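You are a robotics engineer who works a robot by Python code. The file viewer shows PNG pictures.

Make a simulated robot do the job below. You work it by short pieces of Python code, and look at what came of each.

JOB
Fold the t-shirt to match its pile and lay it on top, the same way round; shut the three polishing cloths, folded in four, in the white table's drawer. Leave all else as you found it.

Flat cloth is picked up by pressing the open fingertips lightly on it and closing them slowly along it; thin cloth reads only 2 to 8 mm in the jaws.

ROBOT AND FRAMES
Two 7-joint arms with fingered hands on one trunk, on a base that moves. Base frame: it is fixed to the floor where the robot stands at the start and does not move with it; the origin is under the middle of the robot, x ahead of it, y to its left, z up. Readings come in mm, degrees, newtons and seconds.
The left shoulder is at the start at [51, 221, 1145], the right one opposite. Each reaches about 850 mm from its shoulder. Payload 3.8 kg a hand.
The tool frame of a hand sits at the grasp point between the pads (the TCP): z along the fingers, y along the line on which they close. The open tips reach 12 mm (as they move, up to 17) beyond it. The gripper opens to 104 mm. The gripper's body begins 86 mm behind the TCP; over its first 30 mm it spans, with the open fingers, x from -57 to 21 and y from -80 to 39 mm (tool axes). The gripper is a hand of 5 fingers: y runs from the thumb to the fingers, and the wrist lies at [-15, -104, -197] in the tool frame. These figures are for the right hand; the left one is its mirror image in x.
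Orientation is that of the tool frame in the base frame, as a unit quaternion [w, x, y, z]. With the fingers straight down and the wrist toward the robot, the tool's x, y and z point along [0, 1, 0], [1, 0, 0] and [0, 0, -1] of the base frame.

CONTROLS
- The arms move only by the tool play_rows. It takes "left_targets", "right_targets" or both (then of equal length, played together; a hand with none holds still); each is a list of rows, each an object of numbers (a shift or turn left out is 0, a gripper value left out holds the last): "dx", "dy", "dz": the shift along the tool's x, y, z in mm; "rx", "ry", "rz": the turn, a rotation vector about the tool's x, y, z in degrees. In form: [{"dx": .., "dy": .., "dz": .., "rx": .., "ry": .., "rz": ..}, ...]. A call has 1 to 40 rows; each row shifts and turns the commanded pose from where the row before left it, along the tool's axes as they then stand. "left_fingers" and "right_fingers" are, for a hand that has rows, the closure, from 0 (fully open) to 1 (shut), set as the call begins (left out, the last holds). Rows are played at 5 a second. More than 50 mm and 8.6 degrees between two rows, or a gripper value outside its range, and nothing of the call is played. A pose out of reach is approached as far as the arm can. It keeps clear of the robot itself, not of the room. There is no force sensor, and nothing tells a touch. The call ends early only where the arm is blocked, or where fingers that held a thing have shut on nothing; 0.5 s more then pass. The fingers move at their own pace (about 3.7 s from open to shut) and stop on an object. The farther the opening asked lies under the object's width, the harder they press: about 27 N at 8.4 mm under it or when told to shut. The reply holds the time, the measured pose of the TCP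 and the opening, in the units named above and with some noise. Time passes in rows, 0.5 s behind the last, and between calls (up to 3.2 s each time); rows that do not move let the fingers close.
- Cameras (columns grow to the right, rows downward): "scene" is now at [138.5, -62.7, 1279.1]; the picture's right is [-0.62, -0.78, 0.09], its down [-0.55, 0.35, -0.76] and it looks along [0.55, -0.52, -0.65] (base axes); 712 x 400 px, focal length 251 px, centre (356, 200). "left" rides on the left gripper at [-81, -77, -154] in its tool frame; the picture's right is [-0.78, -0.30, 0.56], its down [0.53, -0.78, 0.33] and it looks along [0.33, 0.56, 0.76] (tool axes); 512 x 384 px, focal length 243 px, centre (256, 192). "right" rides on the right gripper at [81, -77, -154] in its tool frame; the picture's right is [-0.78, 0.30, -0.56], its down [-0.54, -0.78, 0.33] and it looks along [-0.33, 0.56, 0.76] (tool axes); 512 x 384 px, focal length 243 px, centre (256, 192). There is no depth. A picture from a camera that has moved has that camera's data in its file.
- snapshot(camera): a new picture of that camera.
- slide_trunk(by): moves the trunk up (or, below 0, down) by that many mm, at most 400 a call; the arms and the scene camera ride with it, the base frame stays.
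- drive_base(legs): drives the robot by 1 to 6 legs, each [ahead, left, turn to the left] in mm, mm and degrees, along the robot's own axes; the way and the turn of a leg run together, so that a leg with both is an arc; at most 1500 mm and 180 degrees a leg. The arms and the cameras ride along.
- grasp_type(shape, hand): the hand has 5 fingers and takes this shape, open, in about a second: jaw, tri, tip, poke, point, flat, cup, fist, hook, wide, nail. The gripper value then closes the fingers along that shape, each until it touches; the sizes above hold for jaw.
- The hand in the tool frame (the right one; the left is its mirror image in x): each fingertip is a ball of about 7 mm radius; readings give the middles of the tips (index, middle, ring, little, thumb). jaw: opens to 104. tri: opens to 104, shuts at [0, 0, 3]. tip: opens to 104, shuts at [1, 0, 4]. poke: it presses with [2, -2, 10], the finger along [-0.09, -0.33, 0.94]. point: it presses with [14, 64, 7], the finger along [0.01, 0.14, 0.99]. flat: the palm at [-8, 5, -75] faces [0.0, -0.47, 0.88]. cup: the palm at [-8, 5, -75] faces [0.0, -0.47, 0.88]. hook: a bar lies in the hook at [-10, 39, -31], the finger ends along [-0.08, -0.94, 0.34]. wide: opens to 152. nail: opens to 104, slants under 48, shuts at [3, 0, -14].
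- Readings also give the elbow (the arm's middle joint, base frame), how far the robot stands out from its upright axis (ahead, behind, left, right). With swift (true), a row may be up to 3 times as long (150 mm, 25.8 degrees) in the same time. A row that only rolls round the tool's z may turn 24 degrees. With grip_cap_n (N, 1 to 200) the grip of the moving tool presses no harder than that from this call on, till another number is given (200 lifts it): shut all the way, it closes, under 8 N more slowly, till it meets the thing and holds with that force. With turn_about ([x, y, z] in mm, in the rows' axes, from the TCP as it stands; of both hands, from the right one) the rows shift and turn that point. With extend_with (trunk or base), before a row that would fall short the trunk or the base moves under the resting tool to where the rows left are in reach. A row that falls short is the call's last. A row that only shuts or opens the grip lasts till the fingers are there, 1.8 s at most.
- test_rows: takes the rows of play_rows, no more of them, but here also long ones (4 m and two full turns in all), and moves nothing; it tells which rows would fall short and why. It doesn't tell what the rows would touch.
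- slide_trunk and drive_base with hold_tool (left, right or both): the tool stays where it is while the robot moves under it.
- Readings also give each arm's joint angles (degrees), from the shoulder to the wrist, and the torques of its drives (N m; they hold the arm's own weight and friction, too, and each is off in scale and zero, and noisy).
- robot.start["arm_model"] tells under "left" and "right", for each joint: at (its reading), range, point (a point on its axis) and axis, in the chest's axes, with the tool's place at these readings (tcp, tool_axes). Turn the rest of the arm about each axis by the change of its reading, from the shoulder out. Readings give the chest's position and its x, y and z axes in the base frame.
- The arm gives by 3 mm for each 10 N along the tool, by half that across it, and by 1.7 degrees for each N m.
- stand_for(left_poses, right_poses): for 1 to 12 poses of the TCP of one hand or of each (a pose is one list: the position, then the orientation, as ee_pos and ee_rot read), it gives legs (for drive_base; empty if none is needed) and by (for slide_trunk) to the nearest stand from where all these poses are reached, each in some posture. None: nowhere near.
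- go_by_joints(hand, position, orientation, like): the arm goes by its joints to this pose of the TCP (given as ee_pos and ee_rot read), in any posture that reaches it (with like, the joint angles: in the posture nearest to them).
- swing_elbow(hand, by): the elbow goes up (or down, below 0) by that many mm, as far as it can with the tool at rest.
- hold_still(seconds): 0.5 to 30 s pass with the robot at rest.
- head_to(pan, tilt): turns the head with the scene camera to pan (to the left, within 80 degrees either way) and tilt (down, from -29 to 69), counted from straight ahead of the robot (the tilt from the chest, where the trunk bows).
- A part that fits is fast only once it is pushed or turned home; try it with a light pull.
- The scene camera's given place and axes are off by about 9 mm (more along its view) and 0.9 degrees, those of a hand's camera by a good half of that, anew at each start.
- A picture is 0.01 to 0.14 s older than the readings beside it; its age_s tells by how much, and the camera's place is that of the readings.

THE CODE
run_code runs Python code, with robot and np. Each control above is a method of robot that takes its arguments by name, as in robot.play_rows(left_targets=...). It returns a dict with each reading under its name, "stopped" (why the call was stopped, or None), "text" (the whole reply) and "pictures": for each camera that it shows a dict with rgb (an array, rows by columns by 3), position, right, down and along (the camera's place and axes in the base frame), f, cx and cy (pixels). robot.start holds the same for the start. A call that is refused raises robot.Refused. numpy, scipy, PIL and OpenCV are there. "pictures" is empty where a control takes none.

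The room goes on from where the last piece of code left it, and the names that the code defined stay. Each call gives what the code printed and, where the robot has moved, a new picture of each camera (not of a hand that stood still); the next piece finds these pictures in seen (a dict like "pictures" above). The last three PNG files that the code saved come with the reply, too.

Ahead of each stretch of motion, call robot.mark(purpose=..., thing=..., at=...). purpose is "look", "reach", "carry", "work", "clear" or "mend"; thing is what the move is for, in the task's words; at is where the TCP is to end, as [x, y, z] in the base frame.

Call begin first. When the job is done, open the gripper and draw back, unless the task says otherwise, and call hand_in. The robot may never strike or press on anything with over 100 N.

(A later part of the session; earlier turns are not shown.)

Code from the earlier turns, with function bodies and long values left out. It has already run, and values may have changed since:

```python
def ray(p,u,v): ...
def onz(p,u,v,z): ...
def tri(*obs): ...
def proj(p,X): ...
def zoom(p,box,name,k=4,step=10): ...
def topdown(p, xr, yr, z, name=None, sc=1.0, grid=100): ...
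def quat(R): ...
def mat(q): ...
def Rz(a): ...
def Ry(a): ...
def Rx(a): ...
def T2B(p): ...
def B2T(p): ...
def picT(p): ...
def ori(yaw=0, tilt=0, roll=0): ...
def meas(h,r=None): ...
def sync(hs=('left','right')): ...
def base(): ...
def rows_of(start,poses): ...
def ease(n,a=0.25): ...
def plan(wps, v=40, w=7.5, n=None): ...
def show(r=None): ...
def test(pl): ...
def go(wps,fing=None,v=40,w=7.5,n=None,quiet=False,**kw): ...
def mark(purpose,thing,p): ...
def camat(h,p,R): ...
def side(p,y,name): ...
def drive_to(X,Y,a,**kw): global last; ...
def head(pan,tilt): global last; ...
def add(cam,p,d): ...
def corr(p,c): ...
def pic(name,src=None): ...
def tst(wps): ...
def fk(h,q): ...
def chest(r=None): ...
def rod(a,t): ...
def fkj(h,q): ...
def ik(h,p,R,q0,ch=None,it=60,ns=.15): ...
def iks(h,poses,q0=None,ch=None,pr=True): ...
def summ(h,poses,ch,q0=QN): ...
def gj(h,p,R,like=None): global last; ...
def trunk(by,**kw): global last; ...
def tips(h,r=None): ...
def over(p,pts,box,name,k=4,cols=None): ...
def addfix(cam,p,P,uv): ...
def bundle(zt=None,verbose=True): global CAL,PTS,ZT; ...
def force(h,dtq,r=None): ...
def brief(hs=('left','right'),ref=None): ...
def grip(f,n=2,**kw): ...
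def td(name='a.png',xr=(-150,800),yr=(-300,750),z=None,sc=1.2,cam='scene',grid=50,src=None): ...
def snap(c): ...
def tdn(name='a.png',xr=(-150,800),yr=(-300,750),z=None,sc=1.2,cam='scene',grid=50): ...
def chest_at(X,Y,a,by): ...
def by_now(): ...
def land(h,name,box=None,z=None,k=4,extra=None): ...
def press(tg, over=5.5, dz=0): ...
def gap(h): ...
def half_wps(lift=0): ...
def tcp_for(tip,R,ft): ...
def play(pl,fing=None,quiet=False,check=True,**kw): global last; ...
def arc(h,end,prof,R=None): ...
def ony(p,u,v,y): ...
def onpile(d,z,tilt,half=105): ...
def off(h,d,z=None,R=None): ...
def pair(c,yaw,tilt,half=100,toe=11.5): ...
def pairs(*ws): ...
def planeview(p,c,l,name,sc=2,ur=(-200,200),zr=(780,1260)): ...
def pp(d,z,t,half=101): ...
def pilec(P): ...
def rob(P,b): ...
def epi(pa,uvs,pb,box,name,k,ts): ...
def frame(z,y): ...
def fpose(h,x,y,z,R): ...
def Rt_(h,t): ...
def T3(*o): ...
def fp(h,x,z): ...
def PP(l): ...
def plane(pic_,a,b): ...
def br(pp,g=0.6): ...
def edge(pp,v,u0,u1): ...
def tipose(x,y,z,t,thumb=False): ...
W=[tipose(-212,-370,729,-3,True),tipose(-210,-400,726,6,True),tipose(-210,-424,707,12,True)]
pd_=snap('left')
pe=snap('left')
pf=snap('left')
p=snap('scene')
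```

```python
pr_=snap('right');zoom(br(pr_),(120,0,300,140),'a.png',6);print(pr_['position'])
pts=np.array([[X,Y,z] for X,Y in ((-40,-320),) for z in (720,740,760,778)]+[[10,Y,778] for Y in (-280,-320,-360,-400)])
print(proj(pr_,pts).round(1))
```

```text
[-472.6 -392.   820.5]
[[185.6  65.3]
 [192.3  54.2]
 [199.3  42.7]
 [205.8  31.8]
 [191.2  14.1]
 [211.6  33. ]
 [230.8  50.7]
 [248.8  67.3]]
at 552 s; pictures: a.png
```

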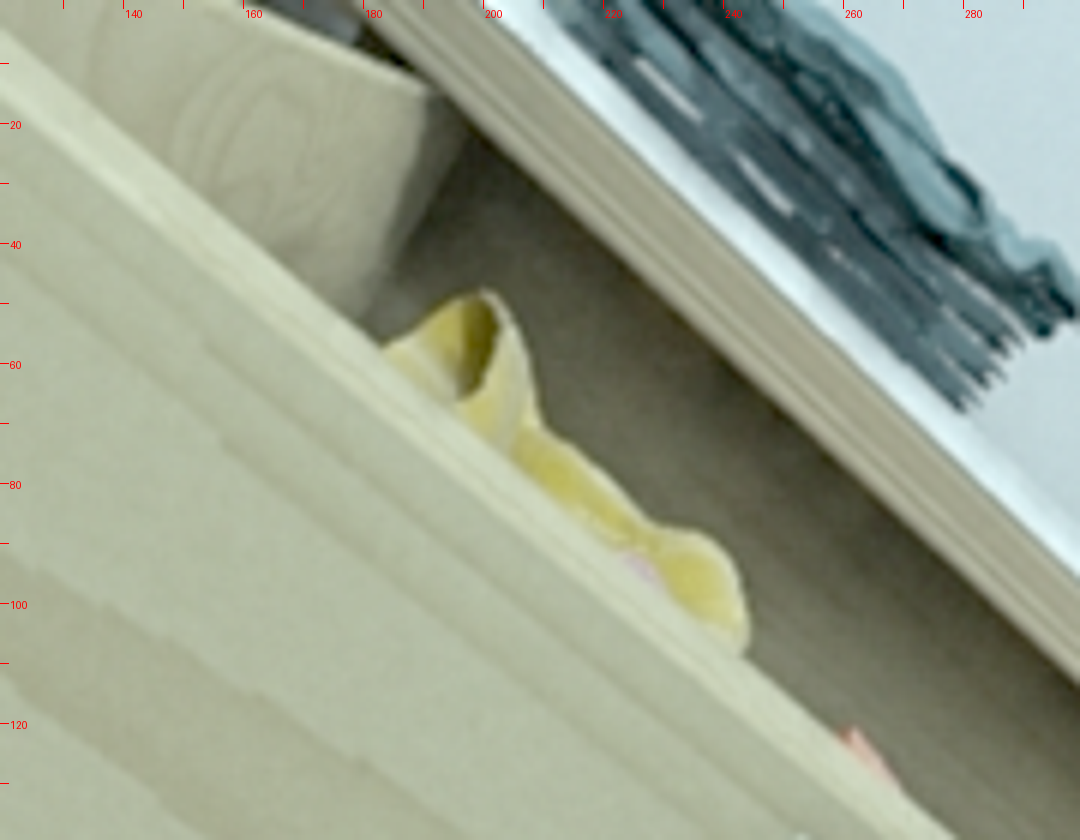

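```python
mark('work','drawer',[-20,-478,720])
go({'right':[([-120,-477,720],ori(0,28))]},v=20,quiet=True);brief(['right'])
p=snap('scene');zoom(br(p,0.75),(280,150,440,310),'a.png',5)
go({'right':[([-30,-478,720],ori(0,28))]},v=14,quiet=True);brief(['right'])
pr_=snap('right');zoom(br(pr_,0.8),(0,0,330,260),'b.png',3)
pl_=snap('left');zoom(br(pl_,0.8),(200,0,400,260),'c.png',3)
```

```text
r [-123.6 -477.4  718.2] err [-3.6 -0.4 -1.8] w 0.0 tq [14.99, -0.1, 5.04, 9.77, 2.22, 0.49, 0.6] tipz [1.6, 0.6, -0.7, -12.5, 2.7] 
r [ -33.6 -477.4  717.9] err [-3.6  0.6 -2.1] w 0.0 tq [18.62, -3.52, 4.58, 9.56, 2.16, 0.59, 0.6] tipz [2.7, 1.6, -0.4, -12.1, 3.6]
at 558 s; pictures: scene, right, a.png, b.png, c.png
```

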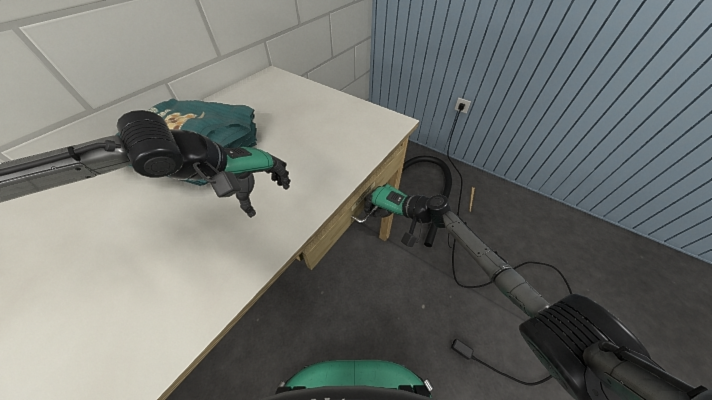

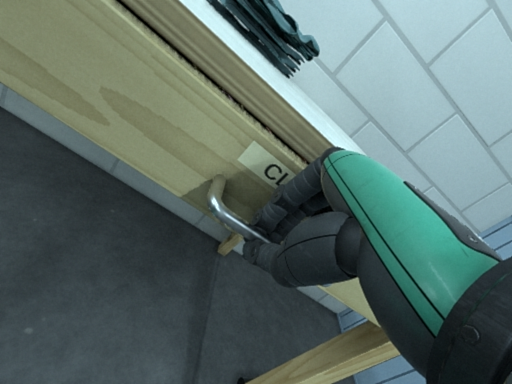

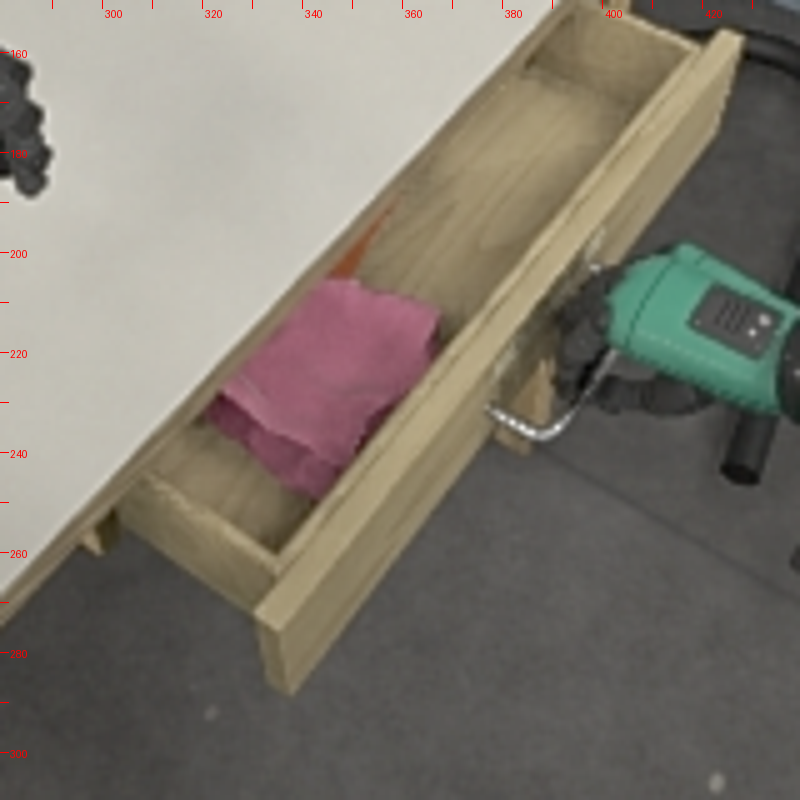

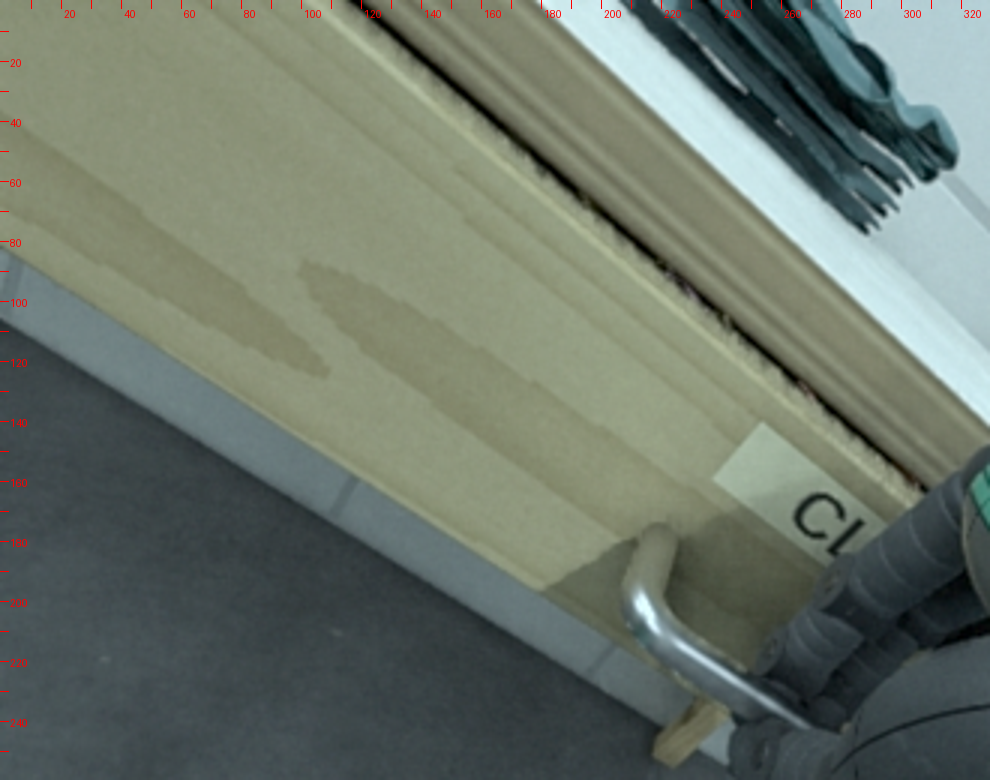

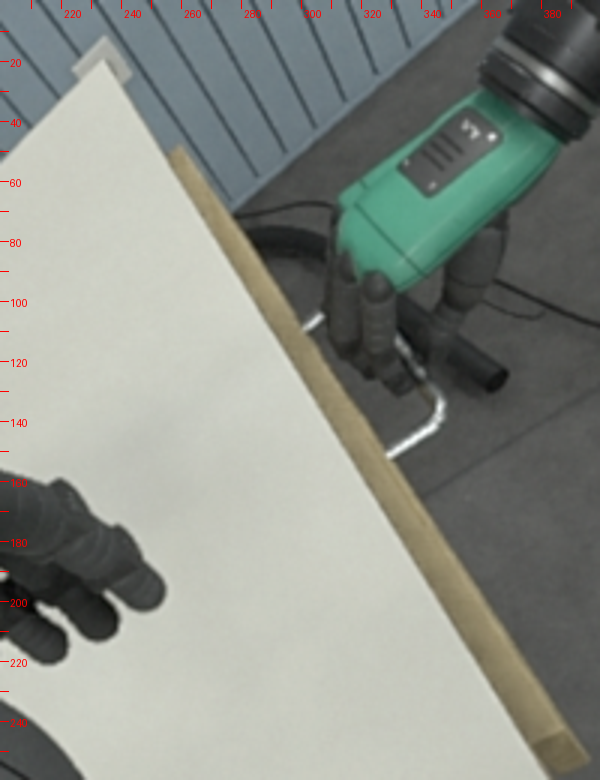

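```python
go({'right':[([-10,-478,720],ori(0,28))]},v=6,quiet=True);brief(['right'])
pl_=snap('left');zoom(br(pl_,0.8),(200,0,400,260),'c.png',3)
pr_=snap('right');zoom(br(pr_,0.8),(0,0,330,260),'b.png',3)
```

```text
r [ -15.4 -477.8  717.2] err [-5.4  0.2 -2.8] w 0.0 tq [20.61, -5.68, 4.29, 10.72, 2.36, 0.65, 0.53] tipz [2.7, 0.1, -1.2, -12.1, 3.7]
at 559 s; pictures: scene, right, c.png, b.png
```

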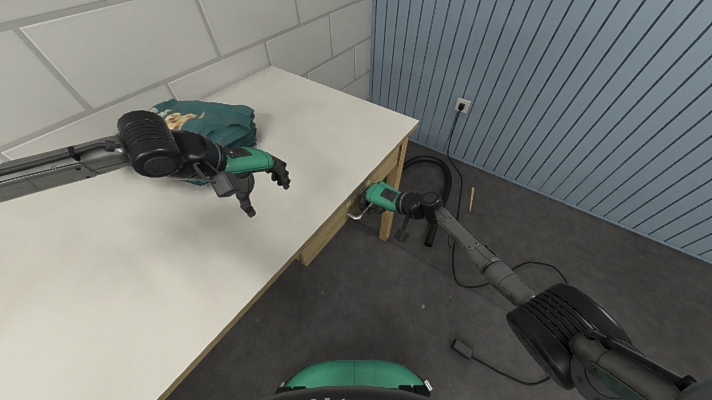

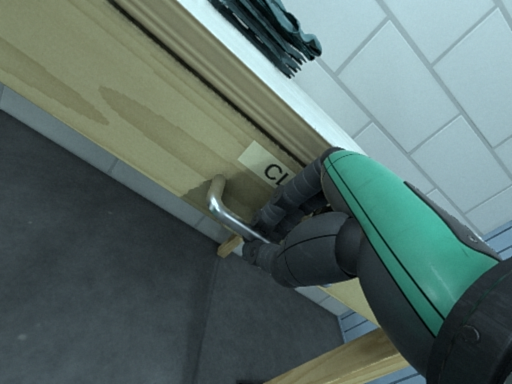

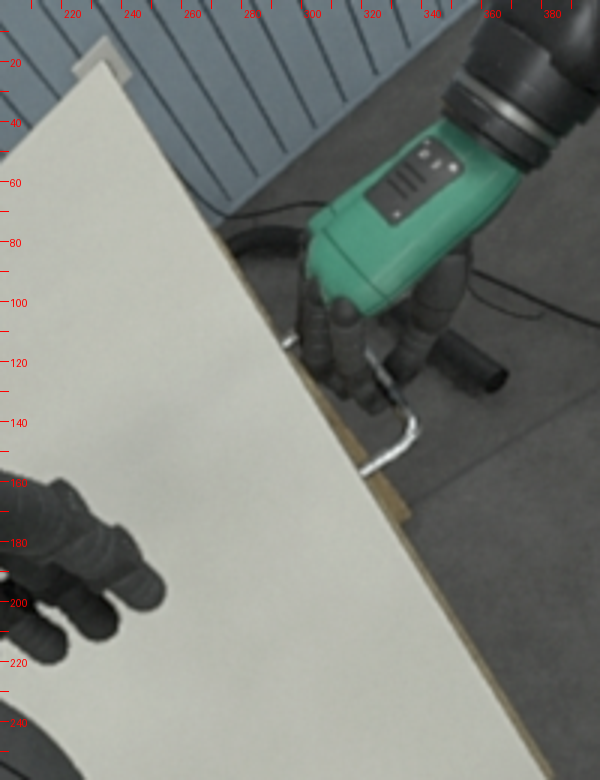

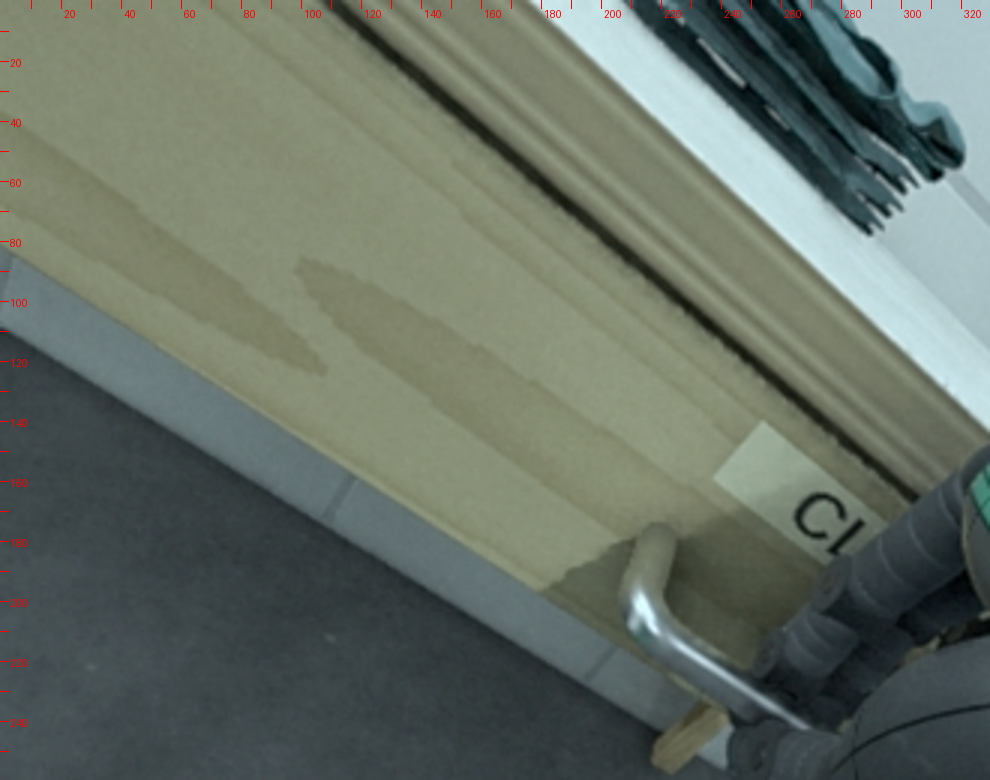

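```python
mark('clear','drawer handle',[-190,-500,880])
R_=ori(0,28)
play({'right':[(np.array([x,-478,720.]),R_) for x in (-11,-14,-18,-22,-24)]},fing={'right':0.72},quiet=True);brief(['right']);print(tips('right'))
go({'right':[([-25,-478,765],R_),([-50,-480,800],R_)]},v=16,quiet=True)
sync(['left'])
go({'right':[([-200,-500,880],ori(-15,22))],'left':[([-20,-235,960],ori(-80,6))]},v=24,fing={'right':0.0,'left':0.0})
p=snap('scene');zoom(p,(290,150,420,270),'a.png',7)
topdown(p,(250,800),(-600,-50),885,'b.png',1.8,50)
```

```text
r [ -23.4 -478.   721.4] err [ 0.6 -0.   1.4] w 29.2 tq [13.58, 0.46, 2.86, 6.54, 0.6, 0.08, -0.01] tipz [3.9, 4.2, 0.0, -11.7, 3.0] 
[[  -3.8 -472.7  727.4]
 [  -3.6 -489.4  727.1]
 [  -4.3 -504.9  731.5]
 [  -6.9 -520.4  743.3]
 [ -42.3 -478.6  708. ]]
t 565.6 stopped None base [-315.6   11.   -54.4] chest [-322.3   18.5 1219.9] bow 4.2 [-291.0, 165.0] out [560.0, 340.0, 540.0, 550.0]
left [ -18.9 -235.3  960.1] err [ 1.1 -0.3  0.1] 0.3deg w 97.6 q [69.8, 66.4, -82.2, 143.0, 36.8, -63.7, 59.5] tq [9.07, 1.63, 7.31, 1.98, -0.58, 0.49, -0.09] elb [ 165.9  156.5 1162.2]
right [-199.3 -499.7  881.2] err [0.7 0.3 1.2] 0.2deg w 98.3 q [8.1, 59.8, -22.9, 112.4, 70.5, -28.8, -17.8] tq [9.35, 7.03, 6.85, 4.76, 0.14, 0.98, -0.04] elb [-656.6 -316.2 1062. ]
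at 566 s; pictures: scene, right, left, a.png, b.png
```

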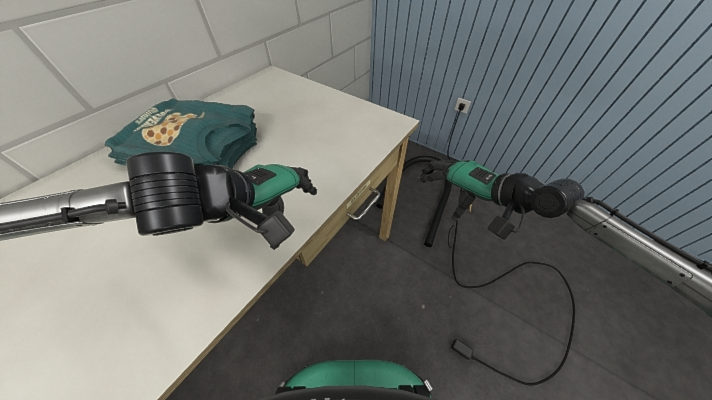

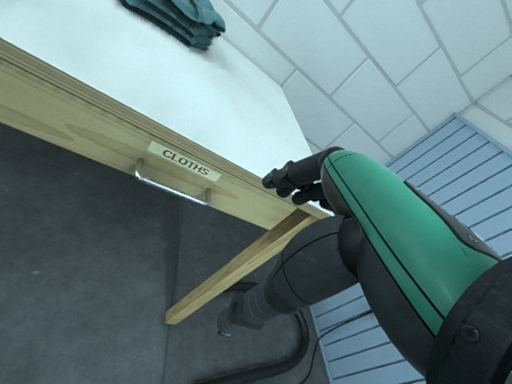

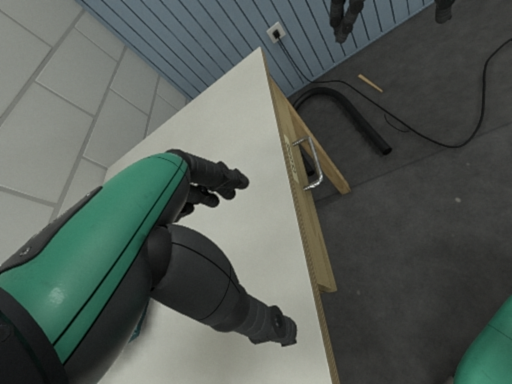

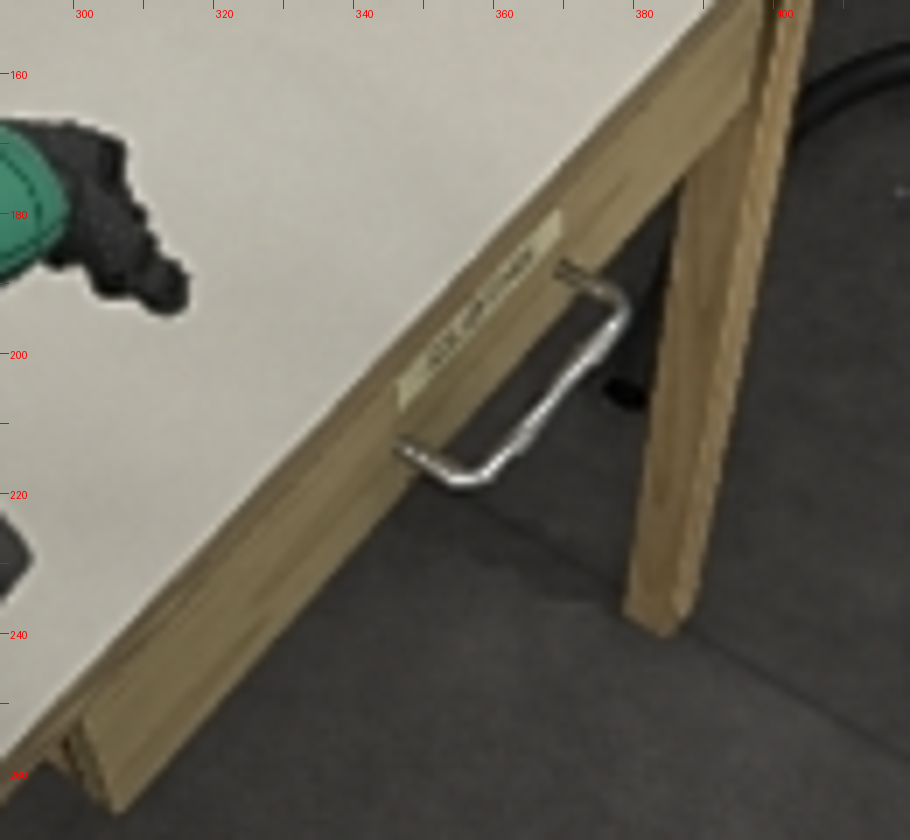

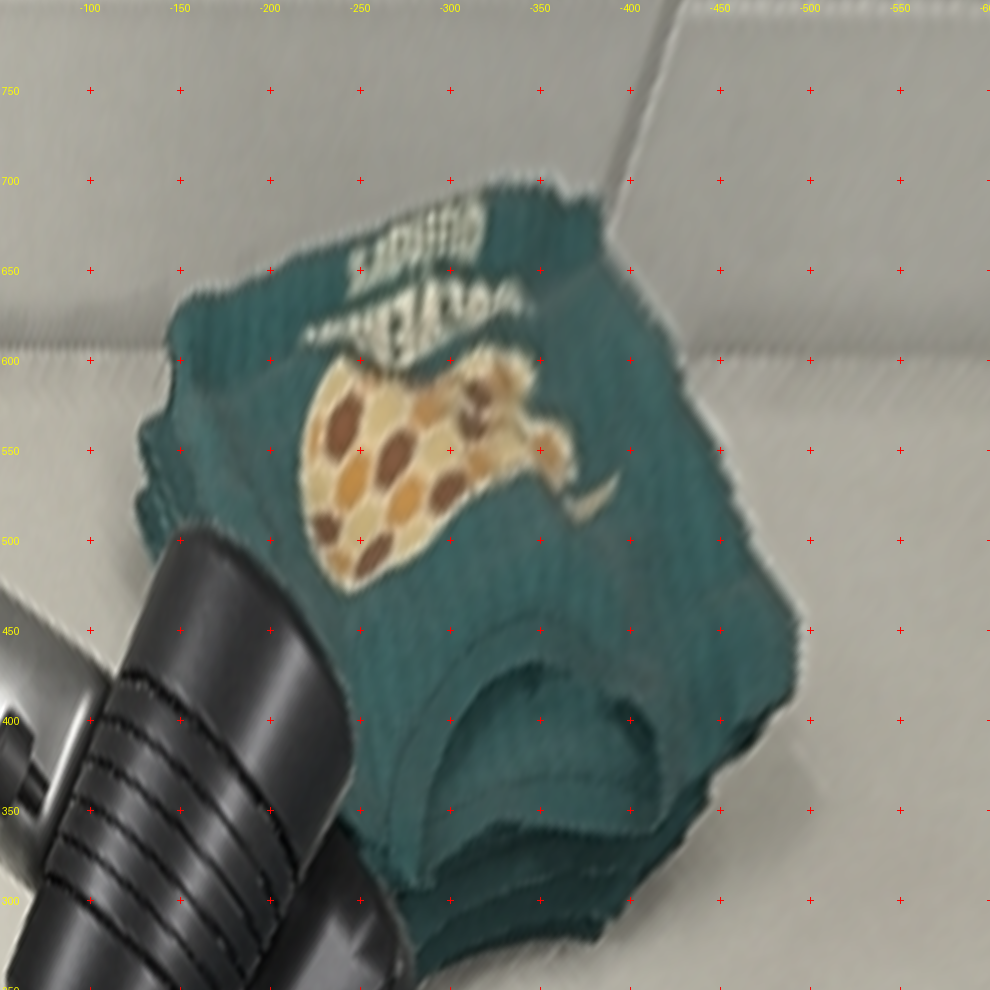

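```python
from PIL import Image
r = robot.snapshot(camera="scene")
p = r["pictures"]["scene"]
Image.fromarray(p["rgb"]).resize((1424,800), Image.LANCZOS).save("final_scene.png")
print(r["text"][:1500])
```

```text
taken
at 568 s; pictures: final_scene.png
```

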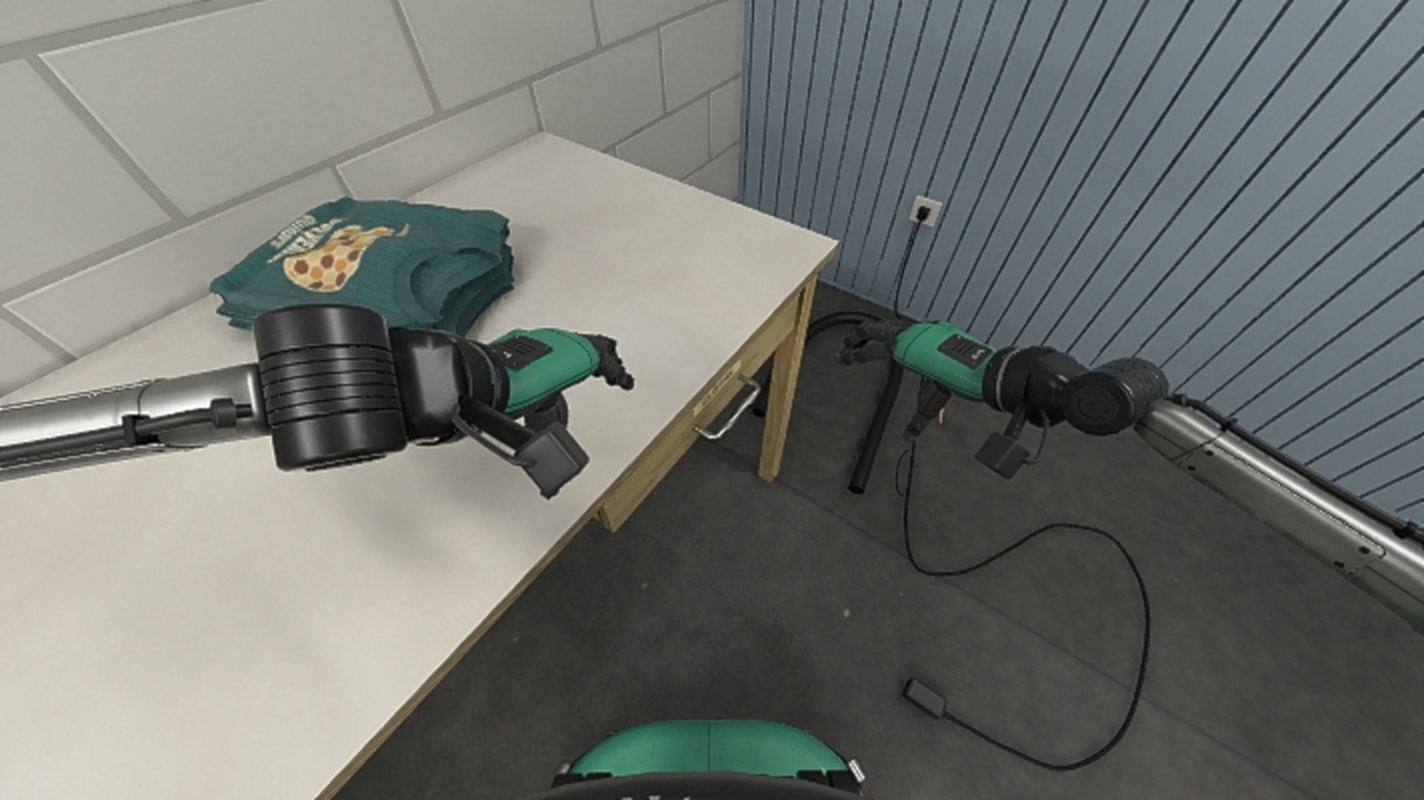

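Request:
hand_in()

```text
Handed in.
```

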